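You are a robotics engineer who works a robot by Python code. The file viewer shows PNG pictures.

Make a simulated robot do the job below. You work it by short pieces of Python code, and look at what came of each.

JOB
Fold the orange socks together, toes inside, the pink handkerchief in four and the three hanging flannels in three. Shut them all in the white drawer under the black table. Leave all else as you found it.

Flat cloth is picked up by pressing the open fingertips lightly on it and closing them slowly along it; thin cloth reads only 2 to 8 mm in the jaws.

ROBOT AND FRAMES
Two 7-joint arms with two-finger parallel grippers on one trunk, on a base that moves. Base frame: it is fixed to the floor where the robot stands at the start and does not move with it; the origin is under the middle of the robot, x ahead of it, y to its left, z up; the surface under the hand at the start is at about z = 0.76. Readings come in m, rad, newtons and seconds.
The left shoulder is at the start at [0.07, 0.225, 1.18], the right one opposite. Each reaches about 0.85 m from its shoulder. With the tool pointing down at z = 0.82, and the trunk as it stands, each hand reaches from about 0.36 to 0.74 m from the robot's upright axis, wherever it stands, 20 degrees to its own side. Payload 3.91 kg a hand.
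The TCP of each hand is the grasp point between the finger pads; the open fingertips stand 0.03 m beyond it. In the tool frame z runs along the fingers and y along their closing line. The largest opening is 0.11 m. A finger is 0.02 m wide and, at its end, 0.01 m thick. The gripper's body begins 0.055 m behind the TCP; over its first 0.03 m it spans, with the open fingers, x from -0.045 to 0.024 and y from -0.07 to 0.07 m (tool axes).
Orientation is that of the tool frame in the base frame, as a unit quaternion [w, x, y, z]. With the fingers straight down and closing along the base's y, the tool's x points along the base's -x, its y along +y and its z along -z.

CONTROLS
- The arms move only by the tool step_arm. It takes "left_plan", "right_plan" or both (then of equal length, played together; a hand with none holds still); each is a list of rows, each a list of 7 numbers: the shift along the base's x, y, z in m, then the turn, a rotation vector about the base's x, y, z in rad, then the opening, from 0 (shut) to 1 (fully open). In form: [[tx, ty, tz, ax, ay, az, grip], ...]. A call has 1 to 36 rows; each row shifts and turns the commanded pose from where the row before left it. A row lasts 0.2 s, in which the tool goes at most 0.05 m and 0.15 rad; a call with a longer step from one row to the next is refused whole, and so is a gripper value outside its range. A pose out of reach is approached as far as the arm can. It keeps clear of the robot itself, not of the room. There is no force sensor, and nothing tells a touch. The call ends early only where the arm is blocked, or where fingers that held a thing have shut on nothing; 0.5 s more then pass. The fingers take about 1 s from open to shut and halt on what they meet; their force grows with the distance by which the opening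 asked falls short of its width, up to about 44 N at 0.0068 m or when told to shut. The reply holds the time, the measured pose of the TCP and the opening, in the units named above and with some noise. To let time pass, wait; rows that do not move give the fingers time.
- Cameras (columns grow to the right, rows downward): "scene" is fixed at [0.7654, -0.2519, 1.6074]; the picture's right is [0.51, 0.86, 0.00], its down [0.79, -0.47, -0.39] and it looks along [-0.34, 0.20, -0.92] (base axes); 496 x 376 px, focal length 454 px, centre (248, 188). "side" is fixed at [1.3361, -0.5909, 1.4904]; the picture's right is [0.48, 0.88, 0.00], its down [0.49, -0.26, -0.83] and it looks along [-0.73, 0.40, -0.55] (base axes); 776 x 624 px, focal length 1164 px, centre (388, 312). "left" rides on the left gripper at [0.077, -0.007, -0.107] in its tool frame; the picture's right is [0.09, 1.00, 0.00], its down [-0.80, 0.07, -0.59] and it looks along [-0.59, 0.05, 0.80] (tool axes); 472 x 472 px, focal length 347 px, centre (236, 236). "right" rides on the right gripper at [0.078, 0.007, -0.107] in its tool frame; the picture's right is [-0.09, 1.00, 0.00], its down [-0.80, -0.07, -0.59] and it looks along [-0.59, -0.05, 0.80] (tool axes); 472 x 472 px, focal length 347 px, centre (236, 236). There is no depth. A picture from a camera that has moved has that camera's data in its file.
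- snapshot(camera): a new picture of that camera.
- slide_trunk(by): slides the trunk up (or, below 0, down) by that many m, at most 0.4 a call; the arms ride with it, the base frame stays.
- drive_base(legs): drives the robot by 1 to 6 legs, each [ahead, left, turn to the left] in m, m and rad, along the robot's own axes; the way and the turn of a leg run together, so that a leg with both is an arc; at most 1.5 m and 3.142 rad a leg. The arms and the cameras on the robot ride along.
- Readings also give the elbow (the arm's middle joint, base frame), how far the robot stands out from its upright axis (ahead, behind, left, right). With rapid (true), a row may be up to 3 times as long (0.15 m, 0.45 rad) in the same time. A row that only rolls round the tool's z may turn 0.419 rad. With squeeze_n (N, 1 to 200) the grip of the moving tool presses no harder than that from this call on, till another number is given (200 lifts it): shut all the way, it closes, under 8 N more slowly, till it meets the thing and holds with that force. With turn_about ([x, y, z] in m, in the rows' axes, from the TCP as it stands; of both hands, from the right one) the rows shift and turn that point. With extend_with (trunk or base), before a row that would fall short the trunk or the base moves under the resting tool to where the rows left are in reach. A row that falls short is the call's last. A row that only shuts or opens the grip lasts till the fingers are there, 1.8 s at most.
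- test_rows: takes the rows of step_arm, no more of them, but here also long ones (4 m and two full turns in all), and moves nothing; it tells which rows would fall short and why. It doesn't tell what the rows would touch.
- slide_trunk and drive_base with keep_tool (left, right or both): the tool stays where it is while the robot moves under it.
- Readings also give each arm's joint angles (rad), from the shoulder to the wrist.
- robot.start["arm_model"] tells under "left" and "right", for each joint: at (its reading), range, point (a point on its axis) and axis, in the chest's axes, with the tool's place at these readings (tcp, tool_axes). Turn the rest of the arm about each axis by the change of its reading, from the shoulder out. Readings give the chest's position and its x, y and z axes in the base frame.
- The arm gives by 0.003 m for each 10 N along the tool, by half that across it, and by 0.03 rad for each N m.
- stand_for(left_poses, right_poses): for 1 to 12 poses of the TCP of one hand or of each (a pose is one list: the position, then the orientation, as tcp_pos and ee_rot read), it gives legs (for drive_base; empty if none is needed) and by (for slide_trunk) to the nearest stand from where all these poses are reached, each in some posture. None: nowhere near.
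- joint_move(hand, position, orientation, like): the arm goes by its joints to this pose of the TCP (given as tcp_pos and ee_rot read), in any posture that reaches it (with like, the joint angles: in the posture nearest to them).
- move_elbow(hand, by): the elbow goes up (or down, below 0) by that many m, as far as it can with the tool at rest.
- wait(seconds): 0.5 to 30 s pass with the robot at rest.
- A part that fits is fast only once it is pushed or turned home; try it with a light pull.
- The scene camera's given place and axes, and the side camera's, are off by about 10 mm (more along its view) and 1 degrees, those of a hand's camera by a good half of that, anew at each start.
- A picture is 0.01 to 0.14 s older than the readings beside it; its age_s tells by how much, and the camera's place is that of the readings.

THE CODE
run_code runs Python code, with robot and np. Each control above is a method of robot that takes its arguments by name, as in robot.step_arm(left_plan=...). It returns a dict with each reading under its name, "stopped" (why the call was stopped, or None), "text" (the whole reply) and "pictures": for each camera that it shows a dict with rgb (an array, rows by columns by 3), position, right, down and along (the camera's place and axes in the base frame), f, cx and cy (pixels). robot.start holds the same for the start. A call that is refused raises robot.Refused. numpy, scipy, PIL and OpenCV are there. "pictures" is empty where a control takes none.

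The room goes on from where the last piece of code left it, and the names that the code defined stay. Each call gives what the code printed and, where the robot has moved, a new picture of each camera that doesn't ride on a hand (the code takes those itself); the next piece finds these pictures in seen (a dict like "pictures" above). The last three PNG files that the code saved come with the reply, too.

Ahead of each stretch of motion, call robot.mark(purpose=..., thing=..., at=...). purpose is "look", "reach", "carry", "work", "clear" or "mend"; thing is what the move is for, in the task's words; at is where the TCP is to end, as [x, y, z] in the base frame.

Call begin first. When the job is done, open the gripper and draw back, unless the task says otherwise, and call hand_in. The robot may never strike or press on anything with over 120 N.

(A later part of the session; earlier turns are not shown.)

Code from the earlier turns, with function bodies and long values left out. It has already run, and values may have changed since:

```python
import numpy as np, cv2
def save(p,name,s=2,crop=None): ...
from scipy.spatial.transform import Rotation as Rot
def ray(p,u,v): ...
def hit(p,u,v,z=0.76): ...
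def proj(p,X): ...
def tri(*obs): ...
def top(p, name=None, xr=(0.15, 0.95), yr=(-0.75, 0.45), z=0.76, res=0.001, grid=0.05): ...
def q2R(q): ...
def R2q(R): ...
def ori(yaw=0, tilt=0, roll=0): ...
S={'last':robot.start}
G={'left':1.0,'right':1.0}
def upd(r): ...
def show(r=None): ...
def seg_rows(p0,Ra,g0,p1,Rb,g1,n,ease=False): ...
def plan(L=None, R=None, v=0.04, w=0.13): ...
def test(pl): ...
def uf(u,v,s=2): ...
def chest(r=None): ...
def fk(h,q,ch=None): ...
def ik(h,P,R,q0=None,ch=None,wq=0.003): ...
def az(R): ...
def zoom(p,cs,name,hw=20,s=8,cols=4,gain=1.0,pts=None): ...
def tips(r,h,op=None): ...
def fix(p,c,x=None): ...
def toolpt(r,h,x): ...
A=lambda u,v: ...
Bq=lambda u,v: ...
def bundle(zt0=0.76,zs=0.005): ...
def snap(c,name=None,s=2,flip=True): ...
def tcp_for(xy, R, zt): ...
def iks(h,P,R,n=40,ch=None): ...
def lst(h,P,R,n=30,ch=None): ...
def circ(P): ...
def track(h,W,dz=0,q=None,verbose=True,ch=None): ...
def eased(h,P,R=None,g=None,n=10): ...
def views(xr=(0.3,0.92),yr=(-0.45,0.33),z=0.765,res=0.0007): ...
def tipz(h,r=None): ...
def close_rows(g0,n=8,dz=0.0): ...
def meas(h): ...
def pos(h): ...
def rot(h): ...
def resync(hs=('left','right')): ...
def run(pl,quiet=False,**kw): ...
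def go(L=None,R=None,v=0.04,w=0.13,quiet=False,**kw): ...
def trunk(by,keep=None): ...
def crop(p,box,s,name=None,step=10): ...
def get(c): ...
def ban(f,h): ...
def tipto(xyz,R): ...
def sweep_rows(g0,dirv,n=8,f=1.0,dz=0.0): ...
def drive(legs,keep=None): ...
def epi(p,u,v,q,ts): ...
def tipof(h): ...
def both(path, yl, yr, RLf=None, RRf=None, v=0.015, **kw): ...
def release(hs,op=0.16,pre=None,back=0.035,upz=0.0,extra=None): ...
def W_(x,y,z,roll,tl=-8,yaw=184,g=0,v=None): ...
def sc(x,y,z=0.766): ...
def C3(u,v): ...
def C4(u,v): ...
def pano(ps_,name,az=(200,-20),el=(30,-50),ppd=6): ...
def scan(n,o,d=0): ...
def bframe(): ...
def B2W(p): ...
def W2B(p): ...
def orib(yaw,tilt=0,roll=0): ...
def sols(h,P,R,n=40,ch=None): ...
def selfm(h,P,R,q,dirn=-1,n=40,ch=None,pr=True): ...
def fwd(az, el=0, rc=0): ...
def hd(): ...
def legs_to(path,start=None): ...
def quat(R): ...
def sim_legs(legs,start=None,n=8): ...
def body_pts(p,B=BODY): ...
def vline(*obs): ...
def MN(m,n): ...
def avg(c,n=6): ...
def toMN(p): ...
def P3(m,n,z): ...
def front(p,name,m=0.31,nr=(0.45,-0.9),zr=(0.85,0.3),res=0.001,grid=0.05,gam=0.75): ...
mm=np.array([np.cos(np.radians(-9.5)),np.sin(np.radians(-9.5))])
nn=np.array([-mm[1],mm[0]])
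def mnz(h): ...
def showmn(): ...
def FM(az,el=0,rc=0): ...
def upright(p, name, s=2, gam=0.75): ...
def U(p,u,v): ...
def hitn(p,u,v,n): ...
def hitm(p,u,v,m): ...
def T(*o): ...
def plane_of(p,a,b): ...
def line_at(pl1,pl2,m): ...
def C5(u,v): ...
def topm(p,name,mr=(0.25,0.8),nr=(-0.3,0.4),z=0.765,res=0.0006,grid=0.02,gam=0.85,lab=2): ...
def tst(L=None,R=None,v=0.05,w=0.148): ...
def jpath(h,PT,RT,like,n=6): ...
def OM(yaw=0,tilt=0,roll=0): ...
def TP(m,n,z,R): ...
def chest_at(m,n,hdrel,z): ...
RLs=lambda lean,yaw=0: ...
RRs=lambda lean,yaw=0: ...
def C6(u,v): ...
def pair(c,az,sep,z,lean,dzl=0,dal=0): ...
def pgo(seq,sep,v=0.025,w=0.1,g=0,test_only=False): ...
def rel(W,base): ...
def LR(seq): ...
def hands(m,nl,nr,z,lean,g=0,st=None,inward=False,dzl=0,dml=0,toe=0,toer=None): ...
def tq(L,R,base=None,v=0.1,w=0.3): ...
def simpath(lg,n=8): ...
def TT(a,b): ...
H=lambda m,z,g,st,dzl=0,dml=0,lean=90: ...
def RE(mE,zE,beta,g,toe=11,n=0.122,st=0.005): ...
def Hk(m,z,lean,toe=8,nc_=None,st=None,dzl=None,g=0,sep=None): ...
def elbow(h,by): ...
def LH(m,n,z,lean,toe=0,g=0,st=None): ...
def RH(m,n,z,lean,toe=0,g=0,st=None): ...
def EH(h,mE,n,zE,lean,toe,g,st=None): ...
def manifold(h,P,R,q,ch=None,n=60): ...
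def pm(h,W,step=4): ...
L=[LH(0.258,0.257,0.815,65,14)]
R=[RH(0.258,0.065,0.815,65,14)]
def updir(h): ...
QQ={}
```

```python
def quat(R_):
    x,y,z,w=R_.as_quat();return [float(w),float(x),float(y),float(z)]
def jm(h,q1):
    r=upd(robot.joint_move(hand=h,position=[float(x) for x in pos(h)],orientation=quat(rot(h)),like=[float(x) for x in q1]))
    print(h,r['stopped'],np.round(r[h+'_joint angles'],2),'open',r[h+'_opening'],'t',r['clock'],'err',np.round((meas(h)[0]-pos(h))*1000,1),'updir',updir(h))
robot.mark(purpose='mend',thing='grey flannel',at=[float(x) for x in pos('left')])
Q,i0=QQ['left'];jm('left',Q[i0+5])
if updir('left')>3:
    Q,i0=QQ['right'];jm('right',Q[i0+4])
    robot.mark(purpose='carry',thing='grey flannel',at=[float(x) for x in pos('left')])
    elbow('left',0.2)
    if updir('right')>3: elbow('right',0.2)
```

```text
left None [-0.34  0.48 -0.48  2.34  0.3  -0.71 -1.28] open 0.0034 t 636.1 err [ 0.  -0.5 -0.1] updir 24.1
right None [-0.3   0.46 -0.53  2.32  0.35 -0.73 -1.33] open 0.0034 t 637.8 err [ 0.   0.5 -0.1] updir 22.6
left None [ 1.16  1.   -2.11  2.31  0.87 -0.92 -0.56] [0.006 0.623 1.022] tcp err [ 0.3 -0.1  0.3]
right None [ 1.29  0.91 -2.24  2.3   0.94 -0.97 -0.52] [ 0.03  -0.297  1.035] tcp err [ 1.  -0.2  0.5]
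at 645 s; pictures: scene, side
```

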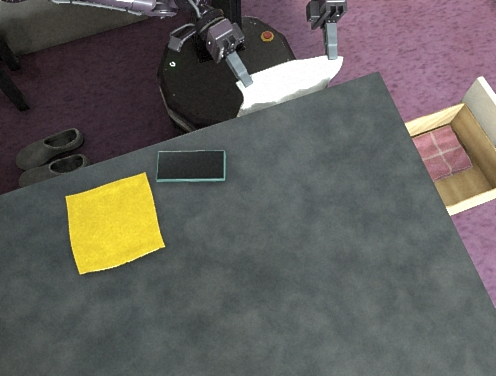

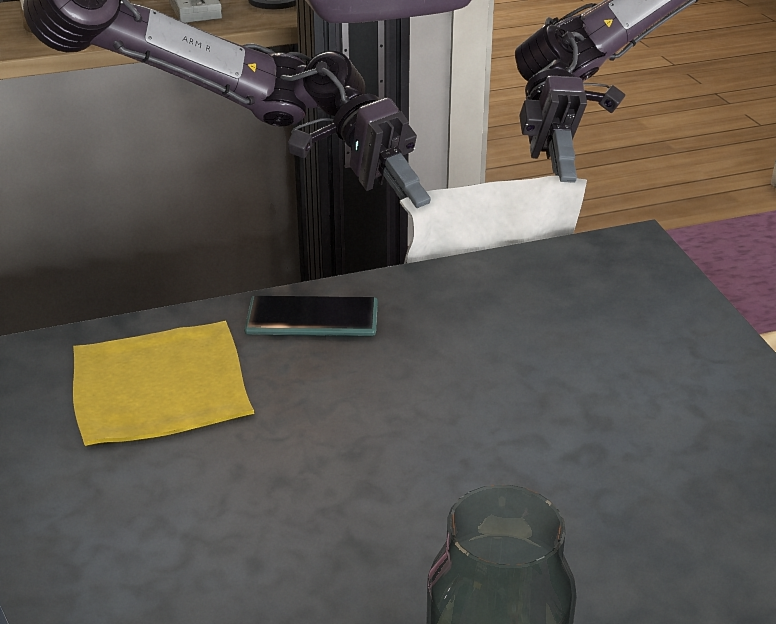

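```python
L=[LH(0.245,0.257,0.85,30,9),LH(0.24,0.258,0.925,5,3)];R=[RH(0.245,0.065,0.85,30,9),RH(0.24,0.064,0.925,8,0)]
print(tq(L,R,v=0.03,w=0.12))
robot.mark(purpose='carry',thing='grey flannel',at=[float(x) for x in L[-1][0]])
go(L=L,R=R,v=0.03,w=0.12);showmn()
pl=avg('left',1);pr=avg('right',1);upright(pl,'l.png',gam=0.7);upright(pr,'r.png',gam=0.7)
```

```text
OK(10)
left lag mm [ 0.6 -0.5  0.2] tipz 0.9236
right lag mm [-0.2  0.   0.5] tipz 0.9239
left [0.2776 0.2163 0.955 ] yaw/tilt/roll [-99.7   3.2   4.7] open 0.0034 J [ 2.04  0.59 -1.74  1.88 -1.46  0.33  1.29] elb [0.168, 0.511, 1.215]
right [0.243  0.0242 0.9552] yaw/tilt/roll [80.4 -0.1 -7.9] open 0.0034 J [ 2.06  0.52 -1.76  1.9  -1.46  0.28  1.36] elb [0.051, -0.214, 1.225]
base [-0.1967, 0.1917, -0.171] chest z 1.1012 t 647.6 stopped None
base mn [-0.226  0.157] hd rel -0.3 L [0.238 0.259 0.955] elb [0.081 0.532 1.215] R [0.236 0.064 0.955] elb [ 0.086 -0.203  1.225]
at 649 s; pictures: scene, side, l.png, r.png
```

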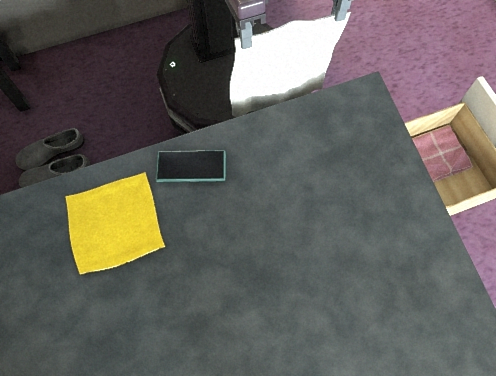

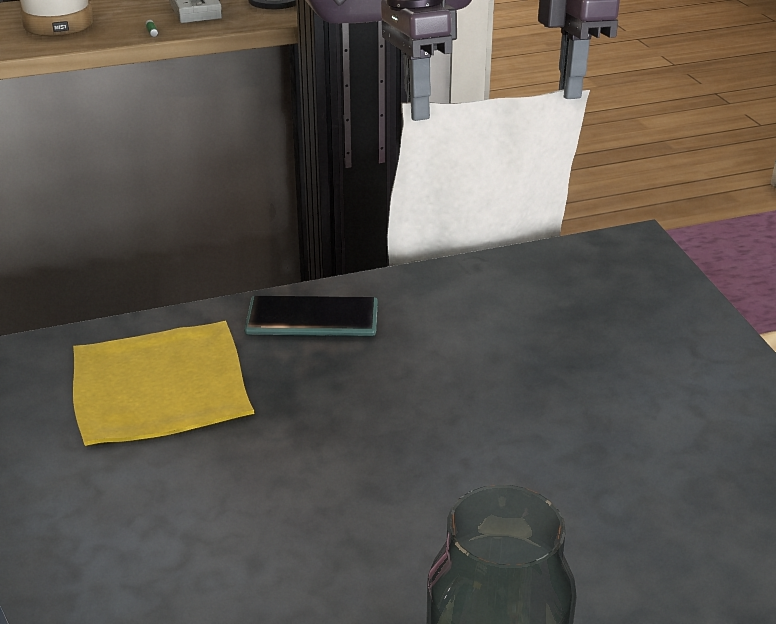

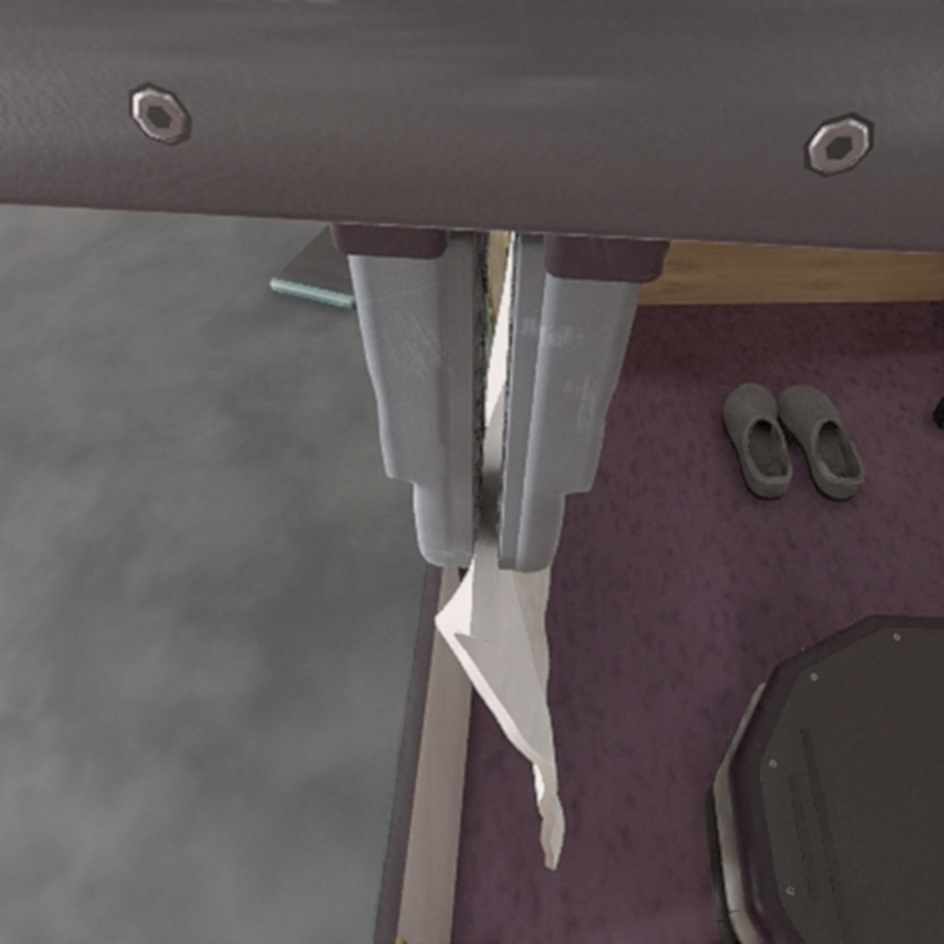

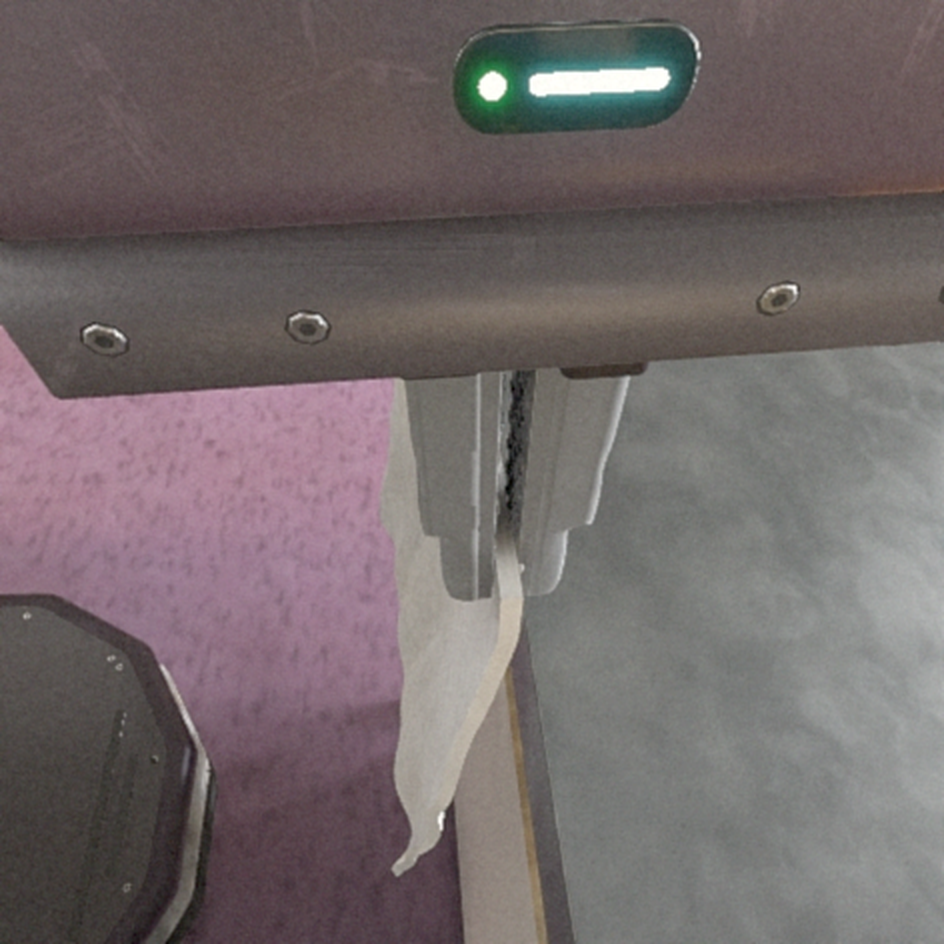

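```python
robot.mark(purpose='carry',thing='grey flannel',at=[float(x) for x in P3(0.46,0.6,0.955)])
drive(legs_to([(*MN(-0.222,0.495),-9.5)]));showmn()
bm=toMN(list(S['last']['robot x, y, heading'][:2])+[0])
drive(legs_to([(*MN(-0.005,0.499),-9.5)]));showmn()
pl=avg('left',1);pr=avg('right',1);upright(pl,'l.png',gam=0.7);upright(pr,'r.png',gam=0.7)
```

```text
left [0.3355 0.5554 0.9553] yaw/tilt/roll [-99.2   3.    5. ] open 0.0034 J [ 2.04  0.59 -1.74  1.88 -1.46  0.32  1.29] elb [0.222, 0.848, 1.215]
right [0.303  0.3636 0.9551] yaw/tilt/roll [81.1 -0.  -8. ] open 0.0034 J [ 2.06  0.52 -1.76  1.9  -1.46  0.28  1.36] elb [0.113, 0.122, 1.225]
base [-0.1353, 0.5198, -0.156] chest z 1.1012 t 651.5 stopped None
stands out [0.51, 0.26, 0.44, 0.42]
base mn [-0.219  0.49 ] hd rel 0.6 L [0.239 0.603 0.955] elb [0.079 0.873 1.215] R [0.239 0.409 0.955] elb [0.091 0.139 1.225]
left [0.5497 0.5255 0.9547] yaw/tilt/roll [-99.5   2.9   4.9] open 0.0034 J [ 2.04  0.59 -1.74  1.88 -1.46  0.32  1.29] elb [0.437, 0.819, 1.215]
right [0.5164 0.334  0.9545] yaw/tilt/roll [80.8  0.1 -7.9] open 0.0034 J [ 2.06  0.52 -1.76  1.9  -1.46  0.28  1.36] elb [0.325, 0.094, 1.225]
base [0.0773, 0.4979, -0.165] chest z 1.1012 t 654.3 stopped None
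stands out [0.51, 0.26, 0.44, 0.42]
base mn [-0.006  0.504] hd rel 0.0 L [0.455 0.609 0.955] elb [0.296 0.88  1.215] R [0.454 0.415 0.954] elb [0.305 0.146 1.225]
at 656 s; pictures: scene, side, l.png, r.png
```

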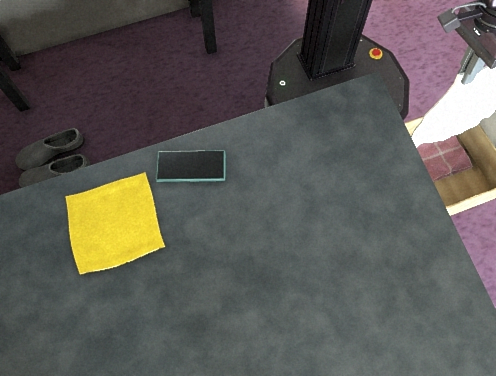

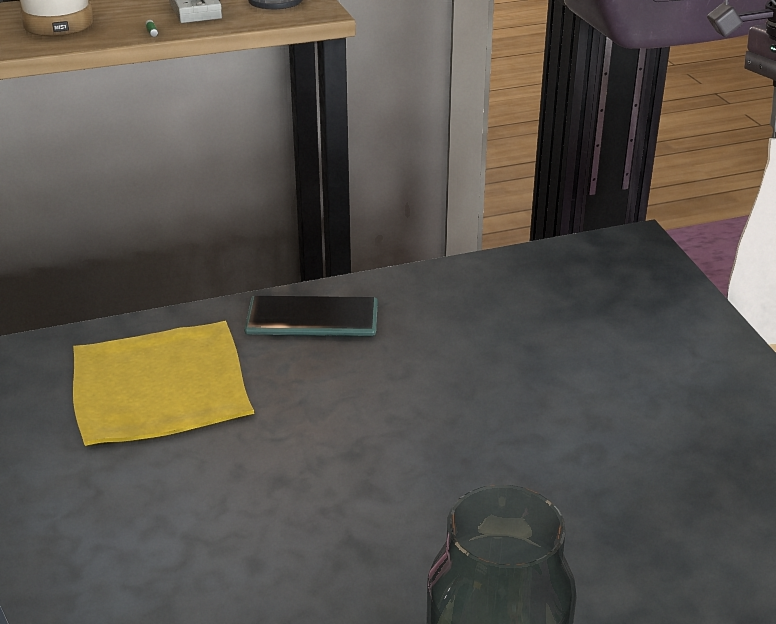

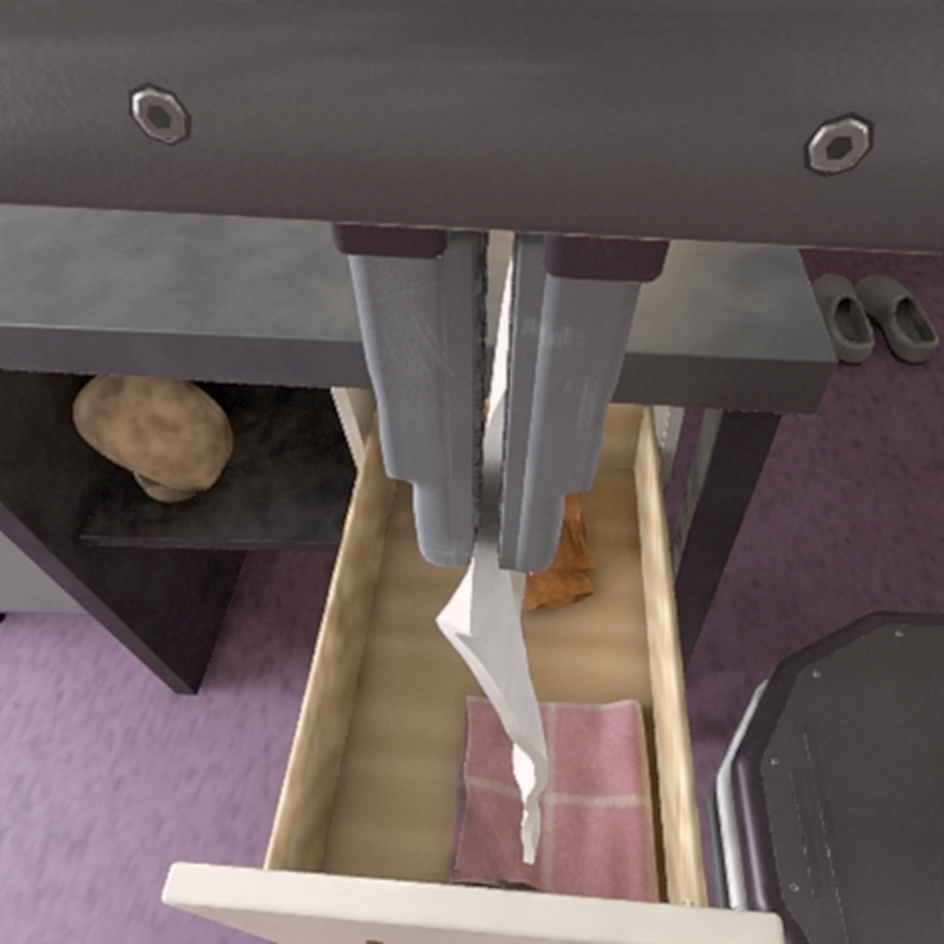

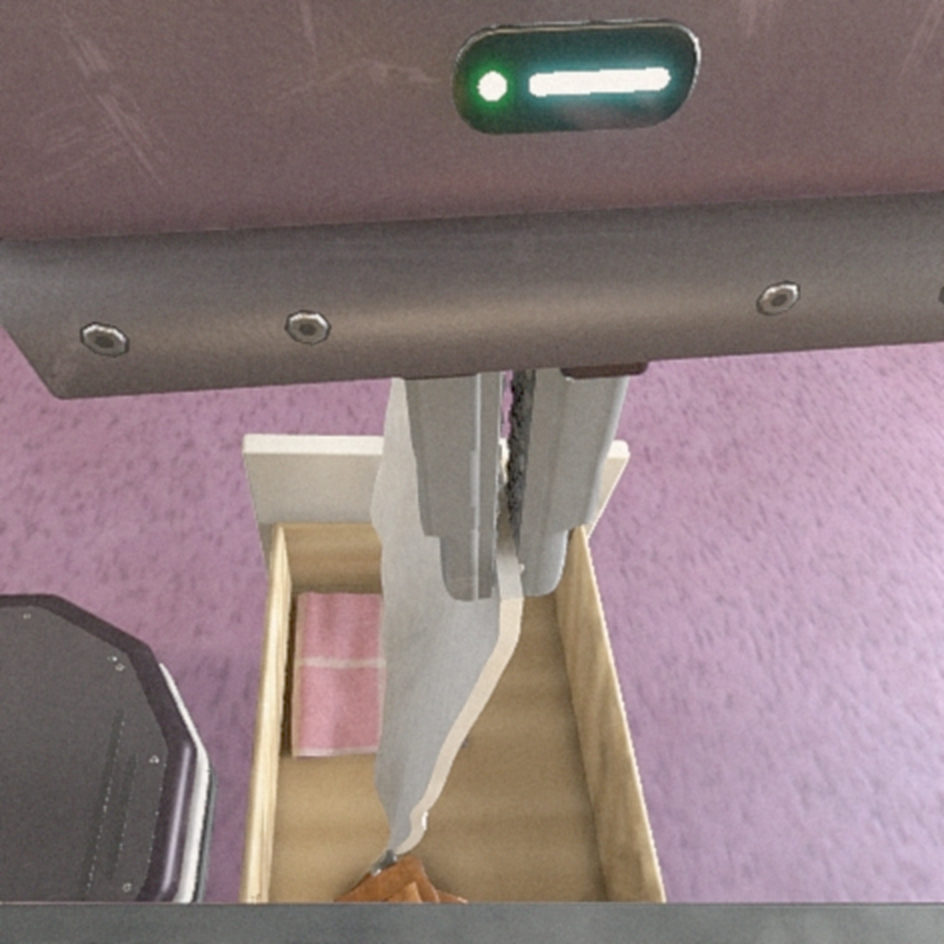

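```python
NL,NR=0.593,0.401
def HF(m,z,ll=0,lr=20,tl=2,tr=-24,g=0,st=None,dzr=0,dmr=0): return LH(m,NL,z,ll,tl,g,st),RH(m+dmr,NR,z+dzr,lr,tr,g,st)
seq=[HF(0.565,0.905,0,18,2,-12,st=0.015)]
L,R=LR(seq);print(tq(L,R,v=0.02,w=0.06))
robot.mark(purpose='carry',thing='grey flannel',at=[float(x) for x in L[-1][0]])
go(L=L,R=R,v=0.02,w=0.06);showmn()
```

```text
OK(8)
left lag mm [-0.9 -0.4  0.4] tipz 0.9051
right lag mm [-0.6  0.4  0.9] tipz 0.9003
left [0.6544 0.4922 0.9354] yaw/tilt/roll [-99.4   1.8   0.1] open 0.0034 J [ 2.1   0.22 -2.13  1.3  -1.26  0.62  1.03] elb [0.448, 0.716, 1.241]
right [0.6149 0.3103 0.9338] yaw/tilt/roll [ 76.8 -11.3 -18.4] open 0.0034 J [ 2.18  0.21 -2.14  1.59 -1.27  0.23  1.32] elb [0.348, 0.179, 1.264]
base [0.0775, 0.4979, -0.165] chest z 1.1009 t 659.6 stopped None
base mn [-0.006  0.504] hd rel 0.0 L [0.564 0.593 0.935] elb [0.324 0.78  1.241] R [0.555 0.408 0.934] elb [0.314 0.234 1.264]
at 660 s; pictures: scene, side
```

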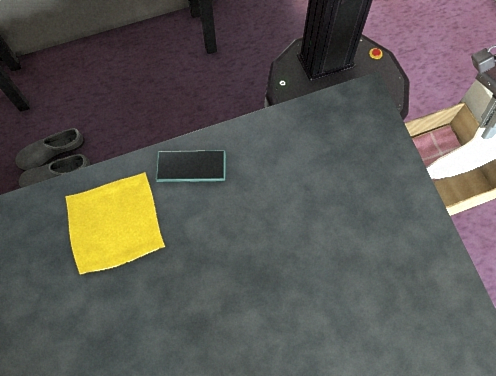

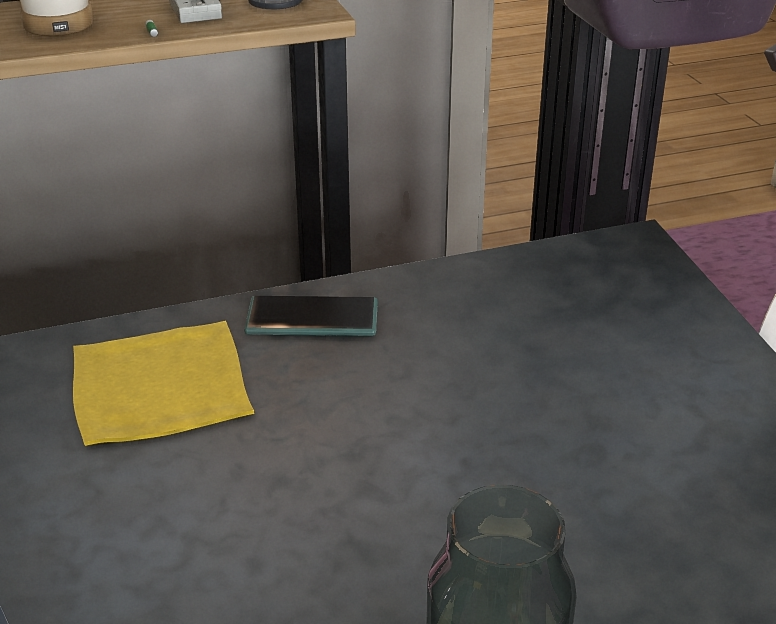

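```python
ps=snap('scene');pl=snap('left');pr=snap('right');pd=snap('side');upright(pl,'l.png',gam=0.7);upright(pr,'r.png',gam=0.7);crop(ps,(400,90,496,230),7,'b.png',10)
```

```text
at 663 s; pictures: l.png, r.png, b.png
```

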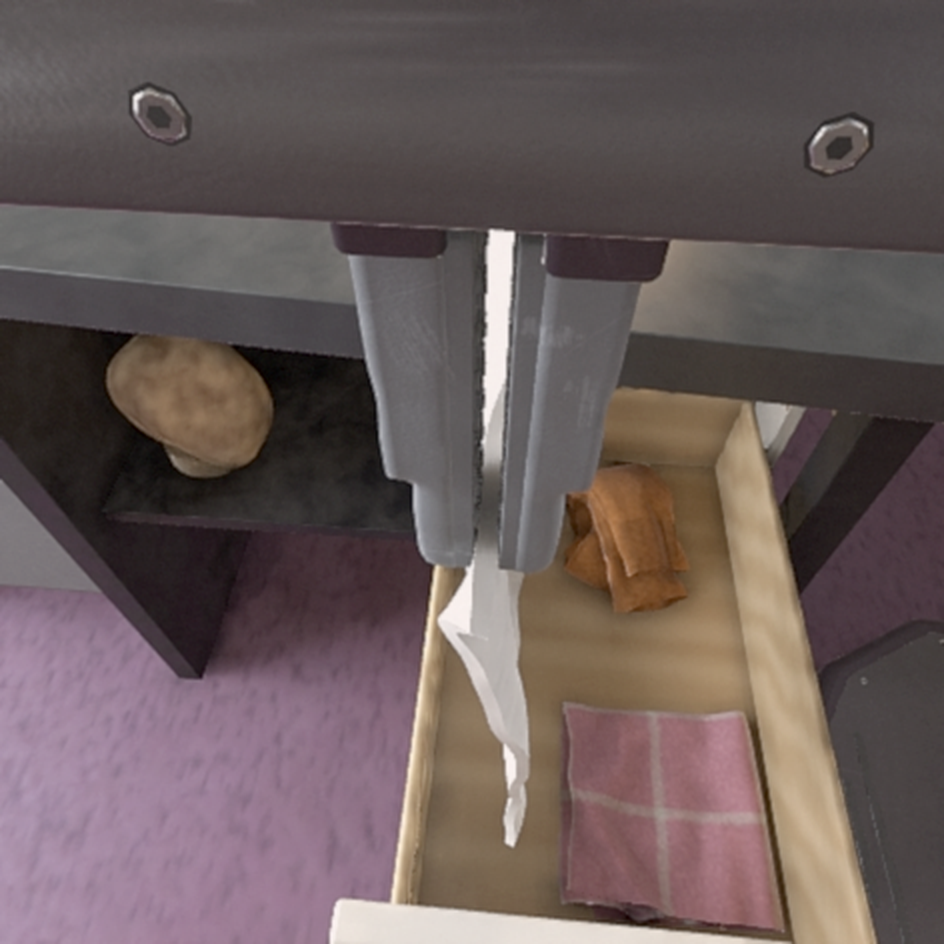

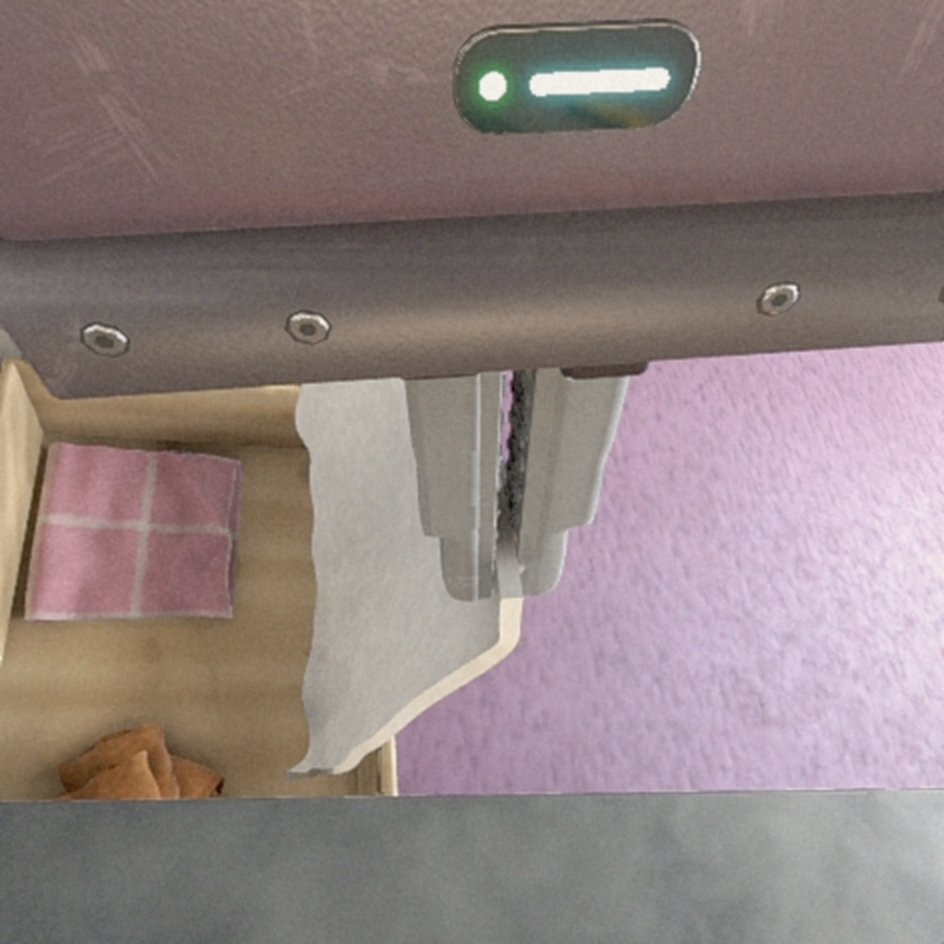

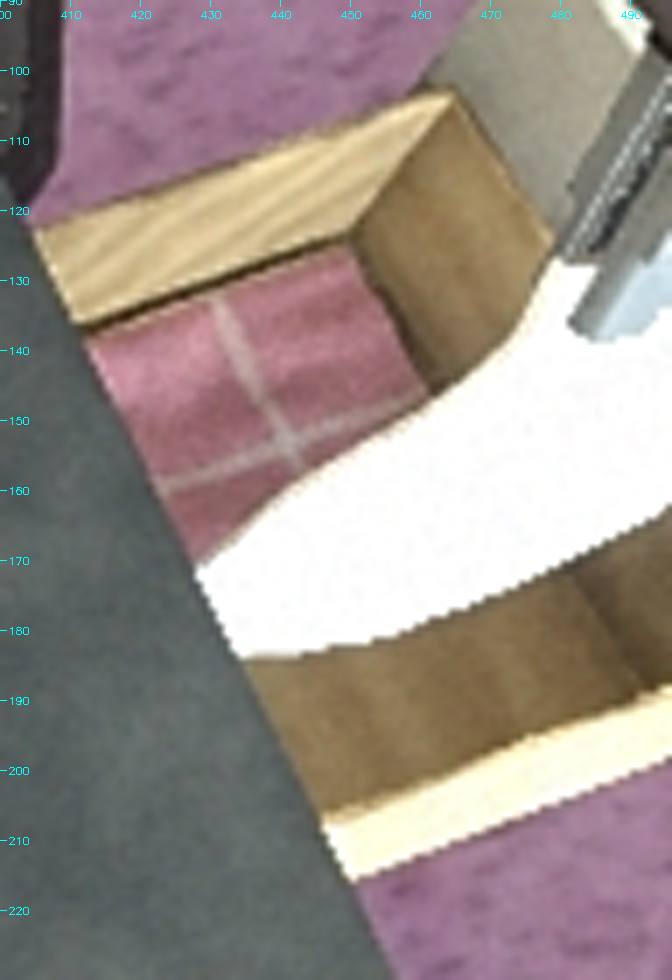

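```python
for m_ in (0.55,0.556,0.562):
    print(m_,'scene',[toMN(hitm(ps,*uv,m_))[1:].tolist() for uv in [(434.5,184),(455,181),(478,172),(495,163)]],'right',[toMN(hitm(*U(pr,*uv),m_))[1:].tolist() for uv in [(287,775),(304,700),(314,600),(310,500),(298,400)]])
print('left cam corner',[toMN(hit(*U(pl,512,846),z)).tolist() for z in (0.63,0.65,0.67)])
print('left cam edge',[toMN(hit(*U(pl,*uv),0.65)).tolist() for uv in [(526,760),(520,650),(520,580)]])
```

```text
0.55 scene [[0.421, 0.637], [0.496, 0.596], [0.557, 0.603], [0.59, 0.63]] right [[0.369, 0.57], [0.402, 0.655], [0.446, 0.693], [0.511, 0.672], [0.624, 0.591]]
0.556 scene [[0.408, 0.661], [0.481, 0.621], [0.541, 0.627], [0.573, 0.653]] right [[0.371, 0.506], [0.409, 0.602], [0.459, 0.646], [0.532, 0.621], [0.661, 0.529]]
0.562 scene [[0.395, 0.685], [0.465, 0.646], [0.524, 0.652], [0.555, 0.677]] right [[0.373, 0.441], [0.415, 0.549], [0.471, 0.598], [0.553, 0.57], [0.697, 0.467]]
left cam corner [[0.55, 0.602, 0.63], [0.55, 0.606, 0.65], [0.551, 0.609, 0.67]]
left cam edge [[0.545, 0.566, 0.65], [0.551, 0.507, 0.65], [0.554, 0.462, 0.65]]
at 663 s; pictures: none, as the robot has not moved
```

```python
def boxpts(xr,yr,zr,n=5):
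    g=np.stack(np.meshgrid(np.linspace(*xr,n),np.linspace(*yr,n),np.linspace(*zr,n),indexing='ij'),-1).reshape(-1,3);return g
def handpts(g):
    h=max(g*0.055,0.002)
    th=np.linspace(0,2*np.pi,16,endpoint=False);cyl=np.array([[0.05*np.cos(t),0.05*np.sin(t),z] for t in th for z in np.arange(-0.11,-0.27,-0.02)])
    return {'cam':boxpts((0.06,0.097),(-0.022,0.022),(-0.135,-0.092)),'body':boxpts((-0.045,0.024),(-0.07,0.07),(-0.10,-0.055),7),'wrist':cyl,
            'tip':boxpts((-0.01,0.01),(-h-0.01,h+0.01),(0.01,0.03),3),'finger':boxpts((-0.012,0.012),(-h-0.019,h+0.019),(-0.055,0.01),5)}
def dbox(P,lo,hi):
    d=np.maximum(np.array(lo)-P,P-np.array(hi));return np.linalg.norm(np.maximum(d,0),axis=1)+np.minimum(d.max(1),0)
def envd(P):
    Q=P.copy();Q[:,1]+=0.07*(P[:,0]-0.29)
    return {'table':dbox(Q,(0.287,-0.72,0.718),(1.2,0.375,0.76)),'leg':dbox(P,(0.30,0.318,0),(0.345,0.364,0.72)),'panel':dbox(P,(0.348,0.635,0.49),(0.622,0.65,0.683)),
     'near':dbox(P,(0.358,0.25,0.5),(0.371,0.635,0.595)),'far':dbox(P,(0.60,0.25,0.5),(0.613,0.635,0.595)),'front':dbox(P,(0.358,0.623,0.5),(0.613,0.635,0.595)),'floor':dbox(P,(0.358,0.25,0.49),(0.613,0.635,0.512)),'cab':dbox(P,(0.351,-0.1,0.1),(0.63,0.311,0.72))}
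Mmat=np.array([[mm[0],mm[1],0],[nn[0],nn[1],0],[0,0,1]])
def clear(h,W,start=True,lim=0.015):
    from scipy.spatial.transform import Slerp
    pts=([(pos(h),rot(h),G[h])] if start else [])+[w[:3] for w in W];best={}
    for i in range(1,len(pts)):
        sl=Slerp([0,1],Rot.concatenate([pts[i-1][1],pts[i][1]]))
        for t in np.linspace(0,1,9):
            p=pts[i-1][0]*(1-t)+pts[i][0]*t;R_=sl(t)
            for k,X in handpts(pts[i][2]).items():
                for e,d in envd((p+R_.apply(X))@Mmat.T).items():
                    if d.min()<best.get((k,e),(lim,))[0]: best[(k,e)]=(round(float(d.min()),3),i)
    print(h,best)
NL,NR=0.598,0.406
def HF(m,z,ll=0,lr=25,tl=2,tr=-28,g=0,st=None,dzr=0,dmr=0): return LH(m,NL,z,ll,tl,g,st),RH(m+dmr,NR,z+dzr,lr,tr,g,st)
full=[HF(0.58,0.815,0,20,2,-16),HF(0.605,0.80,0,20,2,-18),HF(0.585,0.775,0,22,2,-20),HF(0.51,0.69),HF(0.512,0.675),HF(0.586,0.60),HF(0.585,0.588),HF(0.545,0.574,3),(LH(0.54,0.592,0.574,3,2),RH(0.51,0.407,0.536,28,-28))]
L,R=LR(full);clear('left',L,False);clear('right',R,False)
b0=(-0.006,0.504,0.0,1.01);print(tq(L,R,b0,v=0.03,w=0.1))
for h,W in (('left',L),('right',R)):
    q=np.array(S['last'][h+'_joint angles']);ch=chest_at(*b0);o=[]
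    for w in W: q=track(h,[w[:2]],q=q,verbose=False,ch=ch);o.append([toMN(x) for x in fk(h,q,ch)[2][3:]])
    if h=='left': ol=np.array(o)
    else: orr=np.array(o)
print([round(min(np.linalg.norm(a-b) for a in A[1:] for b in B[1:]),3) for A,B in zip(ol,orr)])
```

```text
left {('body', 'panel'): (0.009, 7), ('tip', 'far'): (0.002, 6), ('finger', 'far'): (0.01, 7), ('tip', 'front'): (0.014, 7), ('finger', 'front'): (0.012, 7), ('cam', 'panel'): (0.011, 8)}
right {('tip', 'far'): (0.002, 6), ('finger', 'far'): (0.013, 7), ('tip', 'floor'): (0.014, 8)}
OK(18)
[np.float64(0.118), np.float64(0.106), np.float64(0.112), np.float64(0.118), np.float64(0.117), np.float64(0.098), np.float64(0.098), np.float64(0.1), np.float64(0.13)]
at 664 s; pictures: scene, side
```

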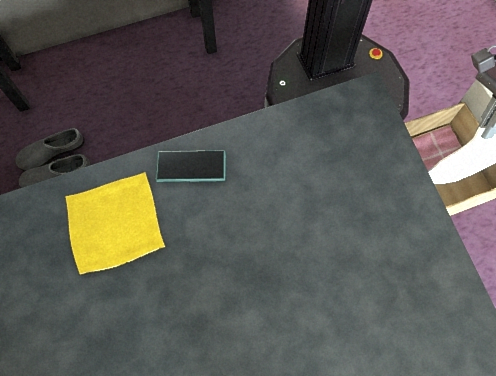

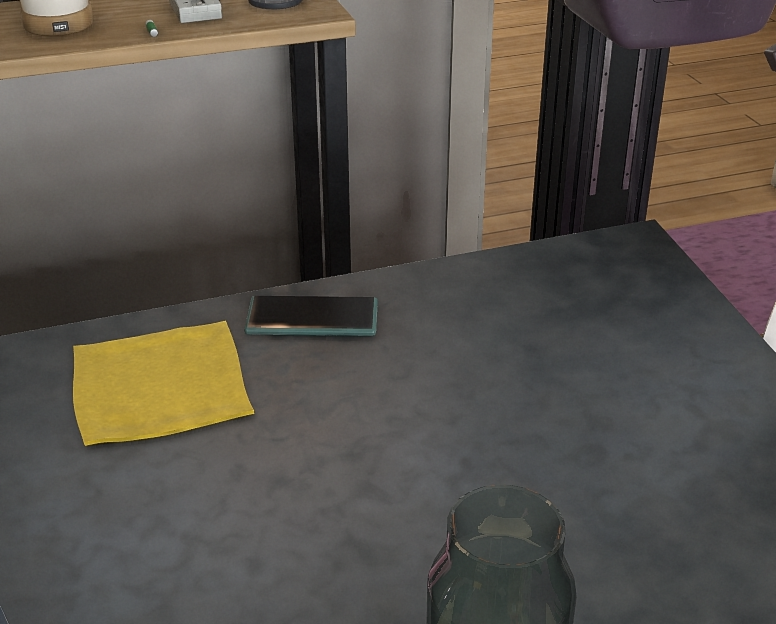

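```python
def wristgap(L,R,b0=None):
    o={}
    for h,W in (('left',L),('right',R)):
        q=np.array(S['last'][h+'_joint angles']);ch=chest_at(*b0) if b0 else None;o[h]=[]
        for w in W:
            q=track(h,[w[:2]],q=q,verbose=False,ch=ch);X=fk(h,q,ch)[2][3:];X=np.array(list(X)+[w[0]-0.07*w[1].apply([0,0,1])])
            o[h].append(np.concatenate([np.linspace(X[i],X[i+1],6) for i in range(len(X)-1)]))
    return [round(float(np.linalg.norm(A[:,None]-B[None],axis=2).min()),3) for A,B in zip(o['left'],o['right'])]
for ll,tl,lr,tr in ((0,3,30,-22),(-6,4,30,-21),(-6,4,35,-20),(0,4,38,-20)):
    full=[HF(m_,z_,ll,lr,tl,tr) for m_,z_ in ((0.605,0.80),(0.51,0.69),(0.586,0.60),(0.584,0.59),(0.545,0.577))]+[(LH(0.54,0.592,0.577,0,tl),RH(0.51,0.407,0.54,lr,tr))]
    L,R=LR(full);print(ll,tl,lr,tr,wristgap(L,R,b0),tq(L,R,b0,v=0.03,w=0.1));clear('left',L,False,0.012);clear('right',R,False,0.02)
```

```text
0 3 30 -22 [0.125, 0.144, 0.128, 0.128, 0.133, 0.156] OK(17)
left {('body', 'panel'): (0.007, 4), ('tip', 'far'): (0.003, 3)}
right {('cam', 'table'): (-0.001, 2), ('tip', 'far'): (0.003, 3), ('finger', 'far'): (0.018, 3), ('tip', 'floor'): (0.019, 5)}
-6 4 30 -21 [0.123, 0.16, 0.142, 0.142, 0.15, 0.161] OK(17)
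left {('body', 'panel'): (0.005, 4), ('tip', 'far'): (0.003, 3), ('finger', 'far'): (0.009, 4), ('finger', 'front'): (0.012, 5)}
right {('cam', 'table'): (-0.004, 2), ('tip', 'far'): (0.003, 3), ('finger', 'far'): (0.019, 4), ('tip', 'floor'): (0.019, 5)}
-6 4 35 -20 [0.138, 0.174, 0.155, 0.156, 0.165, 0.176] OK(18)
left {('body', 'panel'): (0.005, 4), ('tip', 'far'): (0.003, 3), ('finger', 'far'): (0.009, 4), ('finger', 'front'): (0.012, 5)}
right {('cam', 'table'): (-0.007, 2), ('tip', 'far'): (0.004, 3), ('body', 'near'): (0.012, 5), ('tip', 'floor'): (0.018, 5)}
0 4 38 -20 [0.152, 0.171, 0.155, 0.155, 0.158, 0.181] OK(18)
left {('body', 'panel'): (0.006, 5), ('tip', 'far'): (0.003, 3), ('finger', 'far'): (0.012, 4), ('finger', 'front'): (0.012, 5)}
right {('cam', 'table'): (-0.008, 2), ('tip', 'far'): (0.004, 3), ('body', 'near'): (0.006, 5), ('tip', 'floor'): (0.018, 5)}
at 664 s; pictures: scene, side
```

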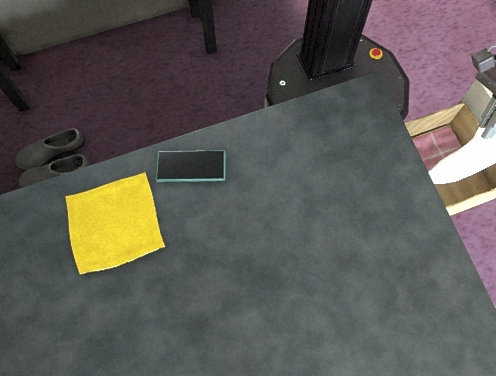

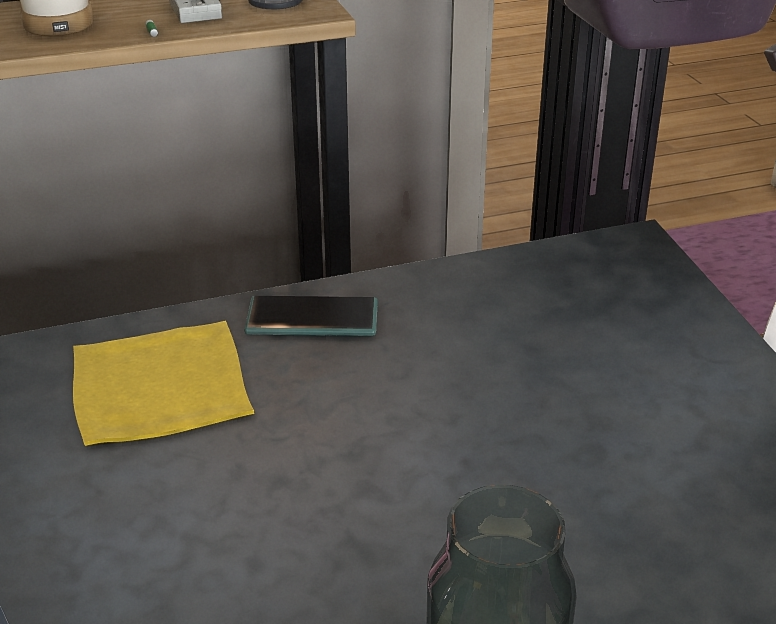

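```python
def HF(m,z,ll=-4,lr=38,tl=3,tr=-27,g=0,st=None,dzr=0,dmr=0): return LH(m,NL,z,ll,tl,g,st),RH(m+dmr,NR,z+dzr,lr,tr,g,st)
NL,NR=0.597,0.405
full=[HF(m_,z_) for m_,z_ in ((0.605,0.80),(0.51,0.69),(0.586,0.60),(0.584,0.59),(0.545,0.577))]+[(LH(0.54,0.592,0.577,0,3),RH(0.51,0.407,0.54,33,-27))]
L,R=LR(full);print(wristgap(L,R,b0),tq(L,R,b0,v=0.03,w=0.1));clear('left',L,False,0.012);clear('right',R,False,0.02)
robot.mark(purpose='work',thing='grey flannel',at=[float(x) for x in P3(0.6,0.597,0.83)])
trunk(-0.09)
seq=[HF(0.598,0.803,0,24,2,-12,st=0.01)]
L,R=LR(seq);print(wristgap(L,R));go(L=L,R=R,v=0.02,w=0.04,quiet=True)
pl=snap('left');pr=snap('right');upright(pl,'l.png',gam=0.7);upright(pr,'r.png',gam=0.7)
```

```text
[0.13, 0.157, 0.143, 0.143, 0.151, 0.153] OK(19)
left {('body', 'panel'): (0.008, 4), ('tip', 'far'): (0.003, 3), ('finger', 'far'): (0.01, 4)}
right {('cam', 'table'): (0.009, 2), ('tip', 'far'): (0.003, 3), ('finger', 'far'): (0.019, 3), ('body', 'near'): (0.017, 5), ('tip', 'floor'): (0.018, 5)}
left [0.6543 0.4923 0.8466] yaw/tilt/roll [-99.4   1.8   0.3] open 0.0034 J [ 2.1   0.22 -2.13  1.3  -1.26  0.62  1.03] elb [0.448, 0.716, 1.152]
right [0.6147 0.3104 0.8445] yaw/tilt/roll [ 76.8 -11.3 -18.4] open 0.0034 J [ 2.19  0.2  -2.15  1.59 -1.26  0.24  1.32] elb [0.347, 0.18, 1.175]
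base [0.0775, 0.4979, -0.165] chest z 1.0109 t 665.2 stopped None
[0.14]
at 669 s; pictures: scene, side, l.png, r.png
```

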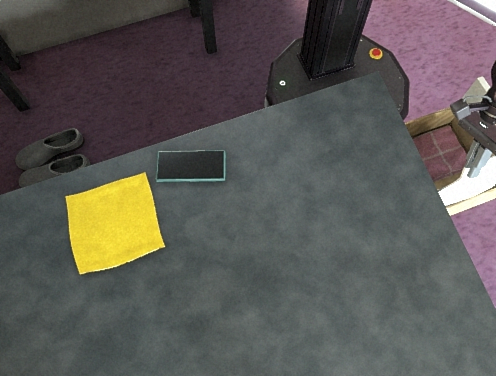

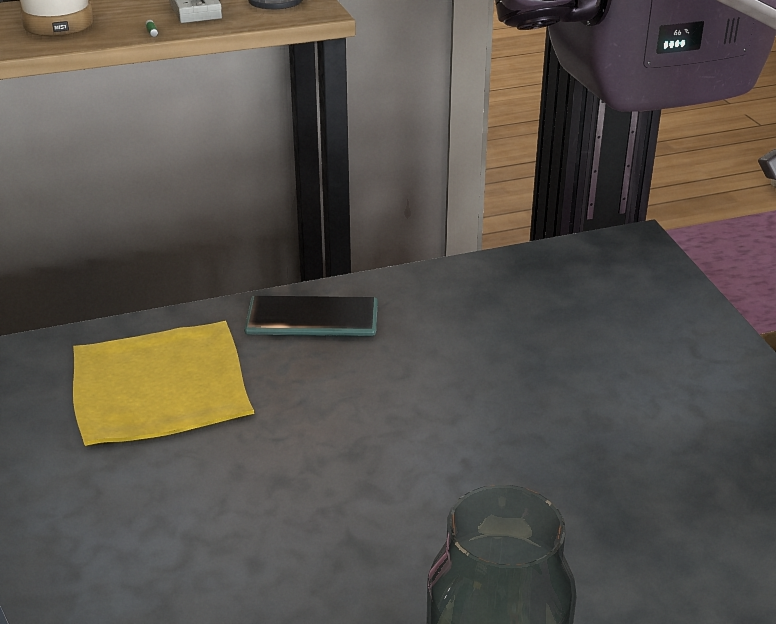

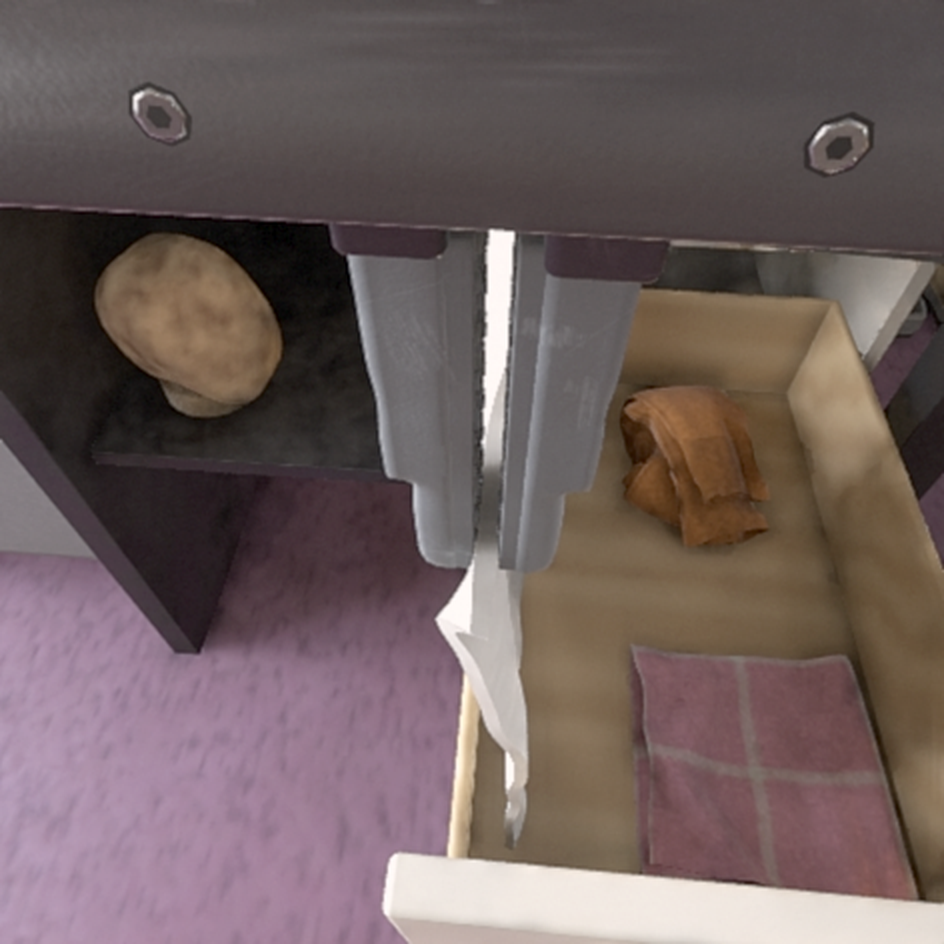

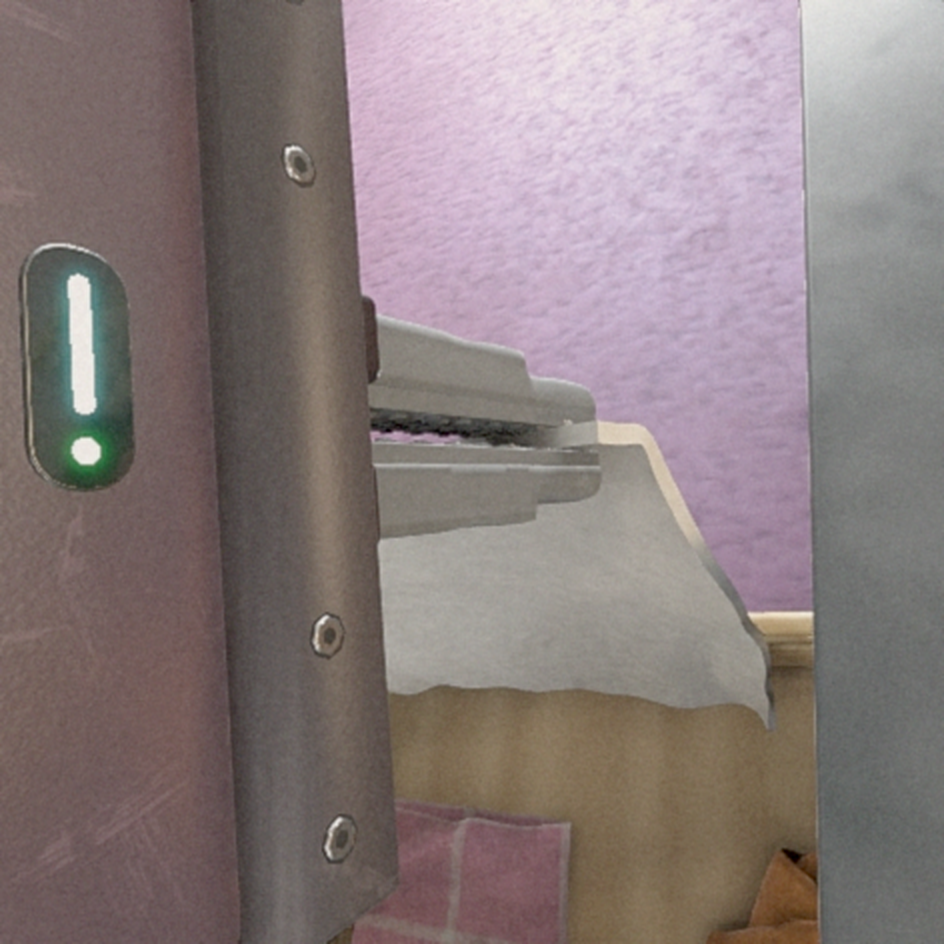

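```python
for m_ in (0.58,0.585,0.59):
    print(m_,'right',[toMN(hitm(*U(pr,*uv),m_))[1:].tolist() for uv in [(770,728),(735,708),(670,706),(600,692),(500,687),(400,693)]])
print('left cam corner',[toMN(hit(*U(pl,512,846),z)).tolist() for z in (0.52,0.54,0.56)])
print('left cam edge',[toMN(hit(*U(pl,*uv),0.54)).tolist() for uv in [(526,760),(520,650),(523,580)]])
ps=snap('scene');crop(ps,(420,130,496,230),8,'b.png',10)
```

```text
0.58 right [[0.376, 0.438], [0.39, 0.521], [0.425, 0.515], [0.455, 0.556], [0.513, 0.557], [0.605, 0.51]]
0.585 right [[0.378, 0.392], [0.393, 0.483], [0.432, 0.477], [0.464, 0.521], [0.527, 0.523], [0.627, 0.471]]
0.59 right [[0.38, 0.347], [0.396, 0.445], [0.438, 0.439], [0.473, 0.487], [0.541, 0.489], [0.65, 0.432]]
left cam corner [[0.581, 0.604, 0.52], [0.582, 0.608, 0.54], [0.583, 0.611, 0.56]]
left cam edge [[0.577, 0.567, 0.54], [0.583, 0.506, 0.54], [0.584, 0.461, 0.54]]
at 670 s; pictures: b.png
```

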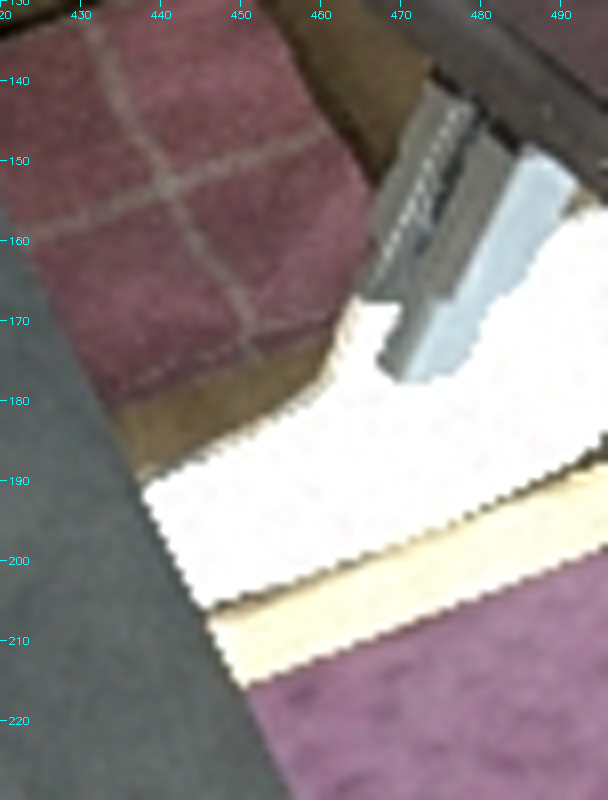

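```python
seq=[HF(0.609,0.793,0,26,2,-13,st=0.006),HF(0.607,0.785,0,27,2,-14,st=0.005),HF(0.588,0.769,-1,29,2,-16,st=0.009),HF(0.555,0.735,-2,33,3,-21,st=0.012),HF(0.517,0.695,-4,38,3,-27,st=0.012)]
L,R=LR(seq);print(wristgap(L,R));clear('left',L);clear('right',R)
robot.mark(purpose='work',thing='grey flannel',at=[float(x) for x in L[-1][0]])
go(L=L,R=R,v=0.02,w=0.05,quiet=True)
pl=avg('left',2);pr=avg('right',2);upright(pl,'l.png',gam=0.7);upright(pr,'r.png',gam=0.7)
ps=avg('scene',2);crop(ps,(400,90,496,230),7,'b.png',10)
```

```text
[0.14, 0.14, 0.144, 0.154, 0.157]
left {}
right {}
at 675 s; pictures: scene, side, l.png, r.png, b.png
```

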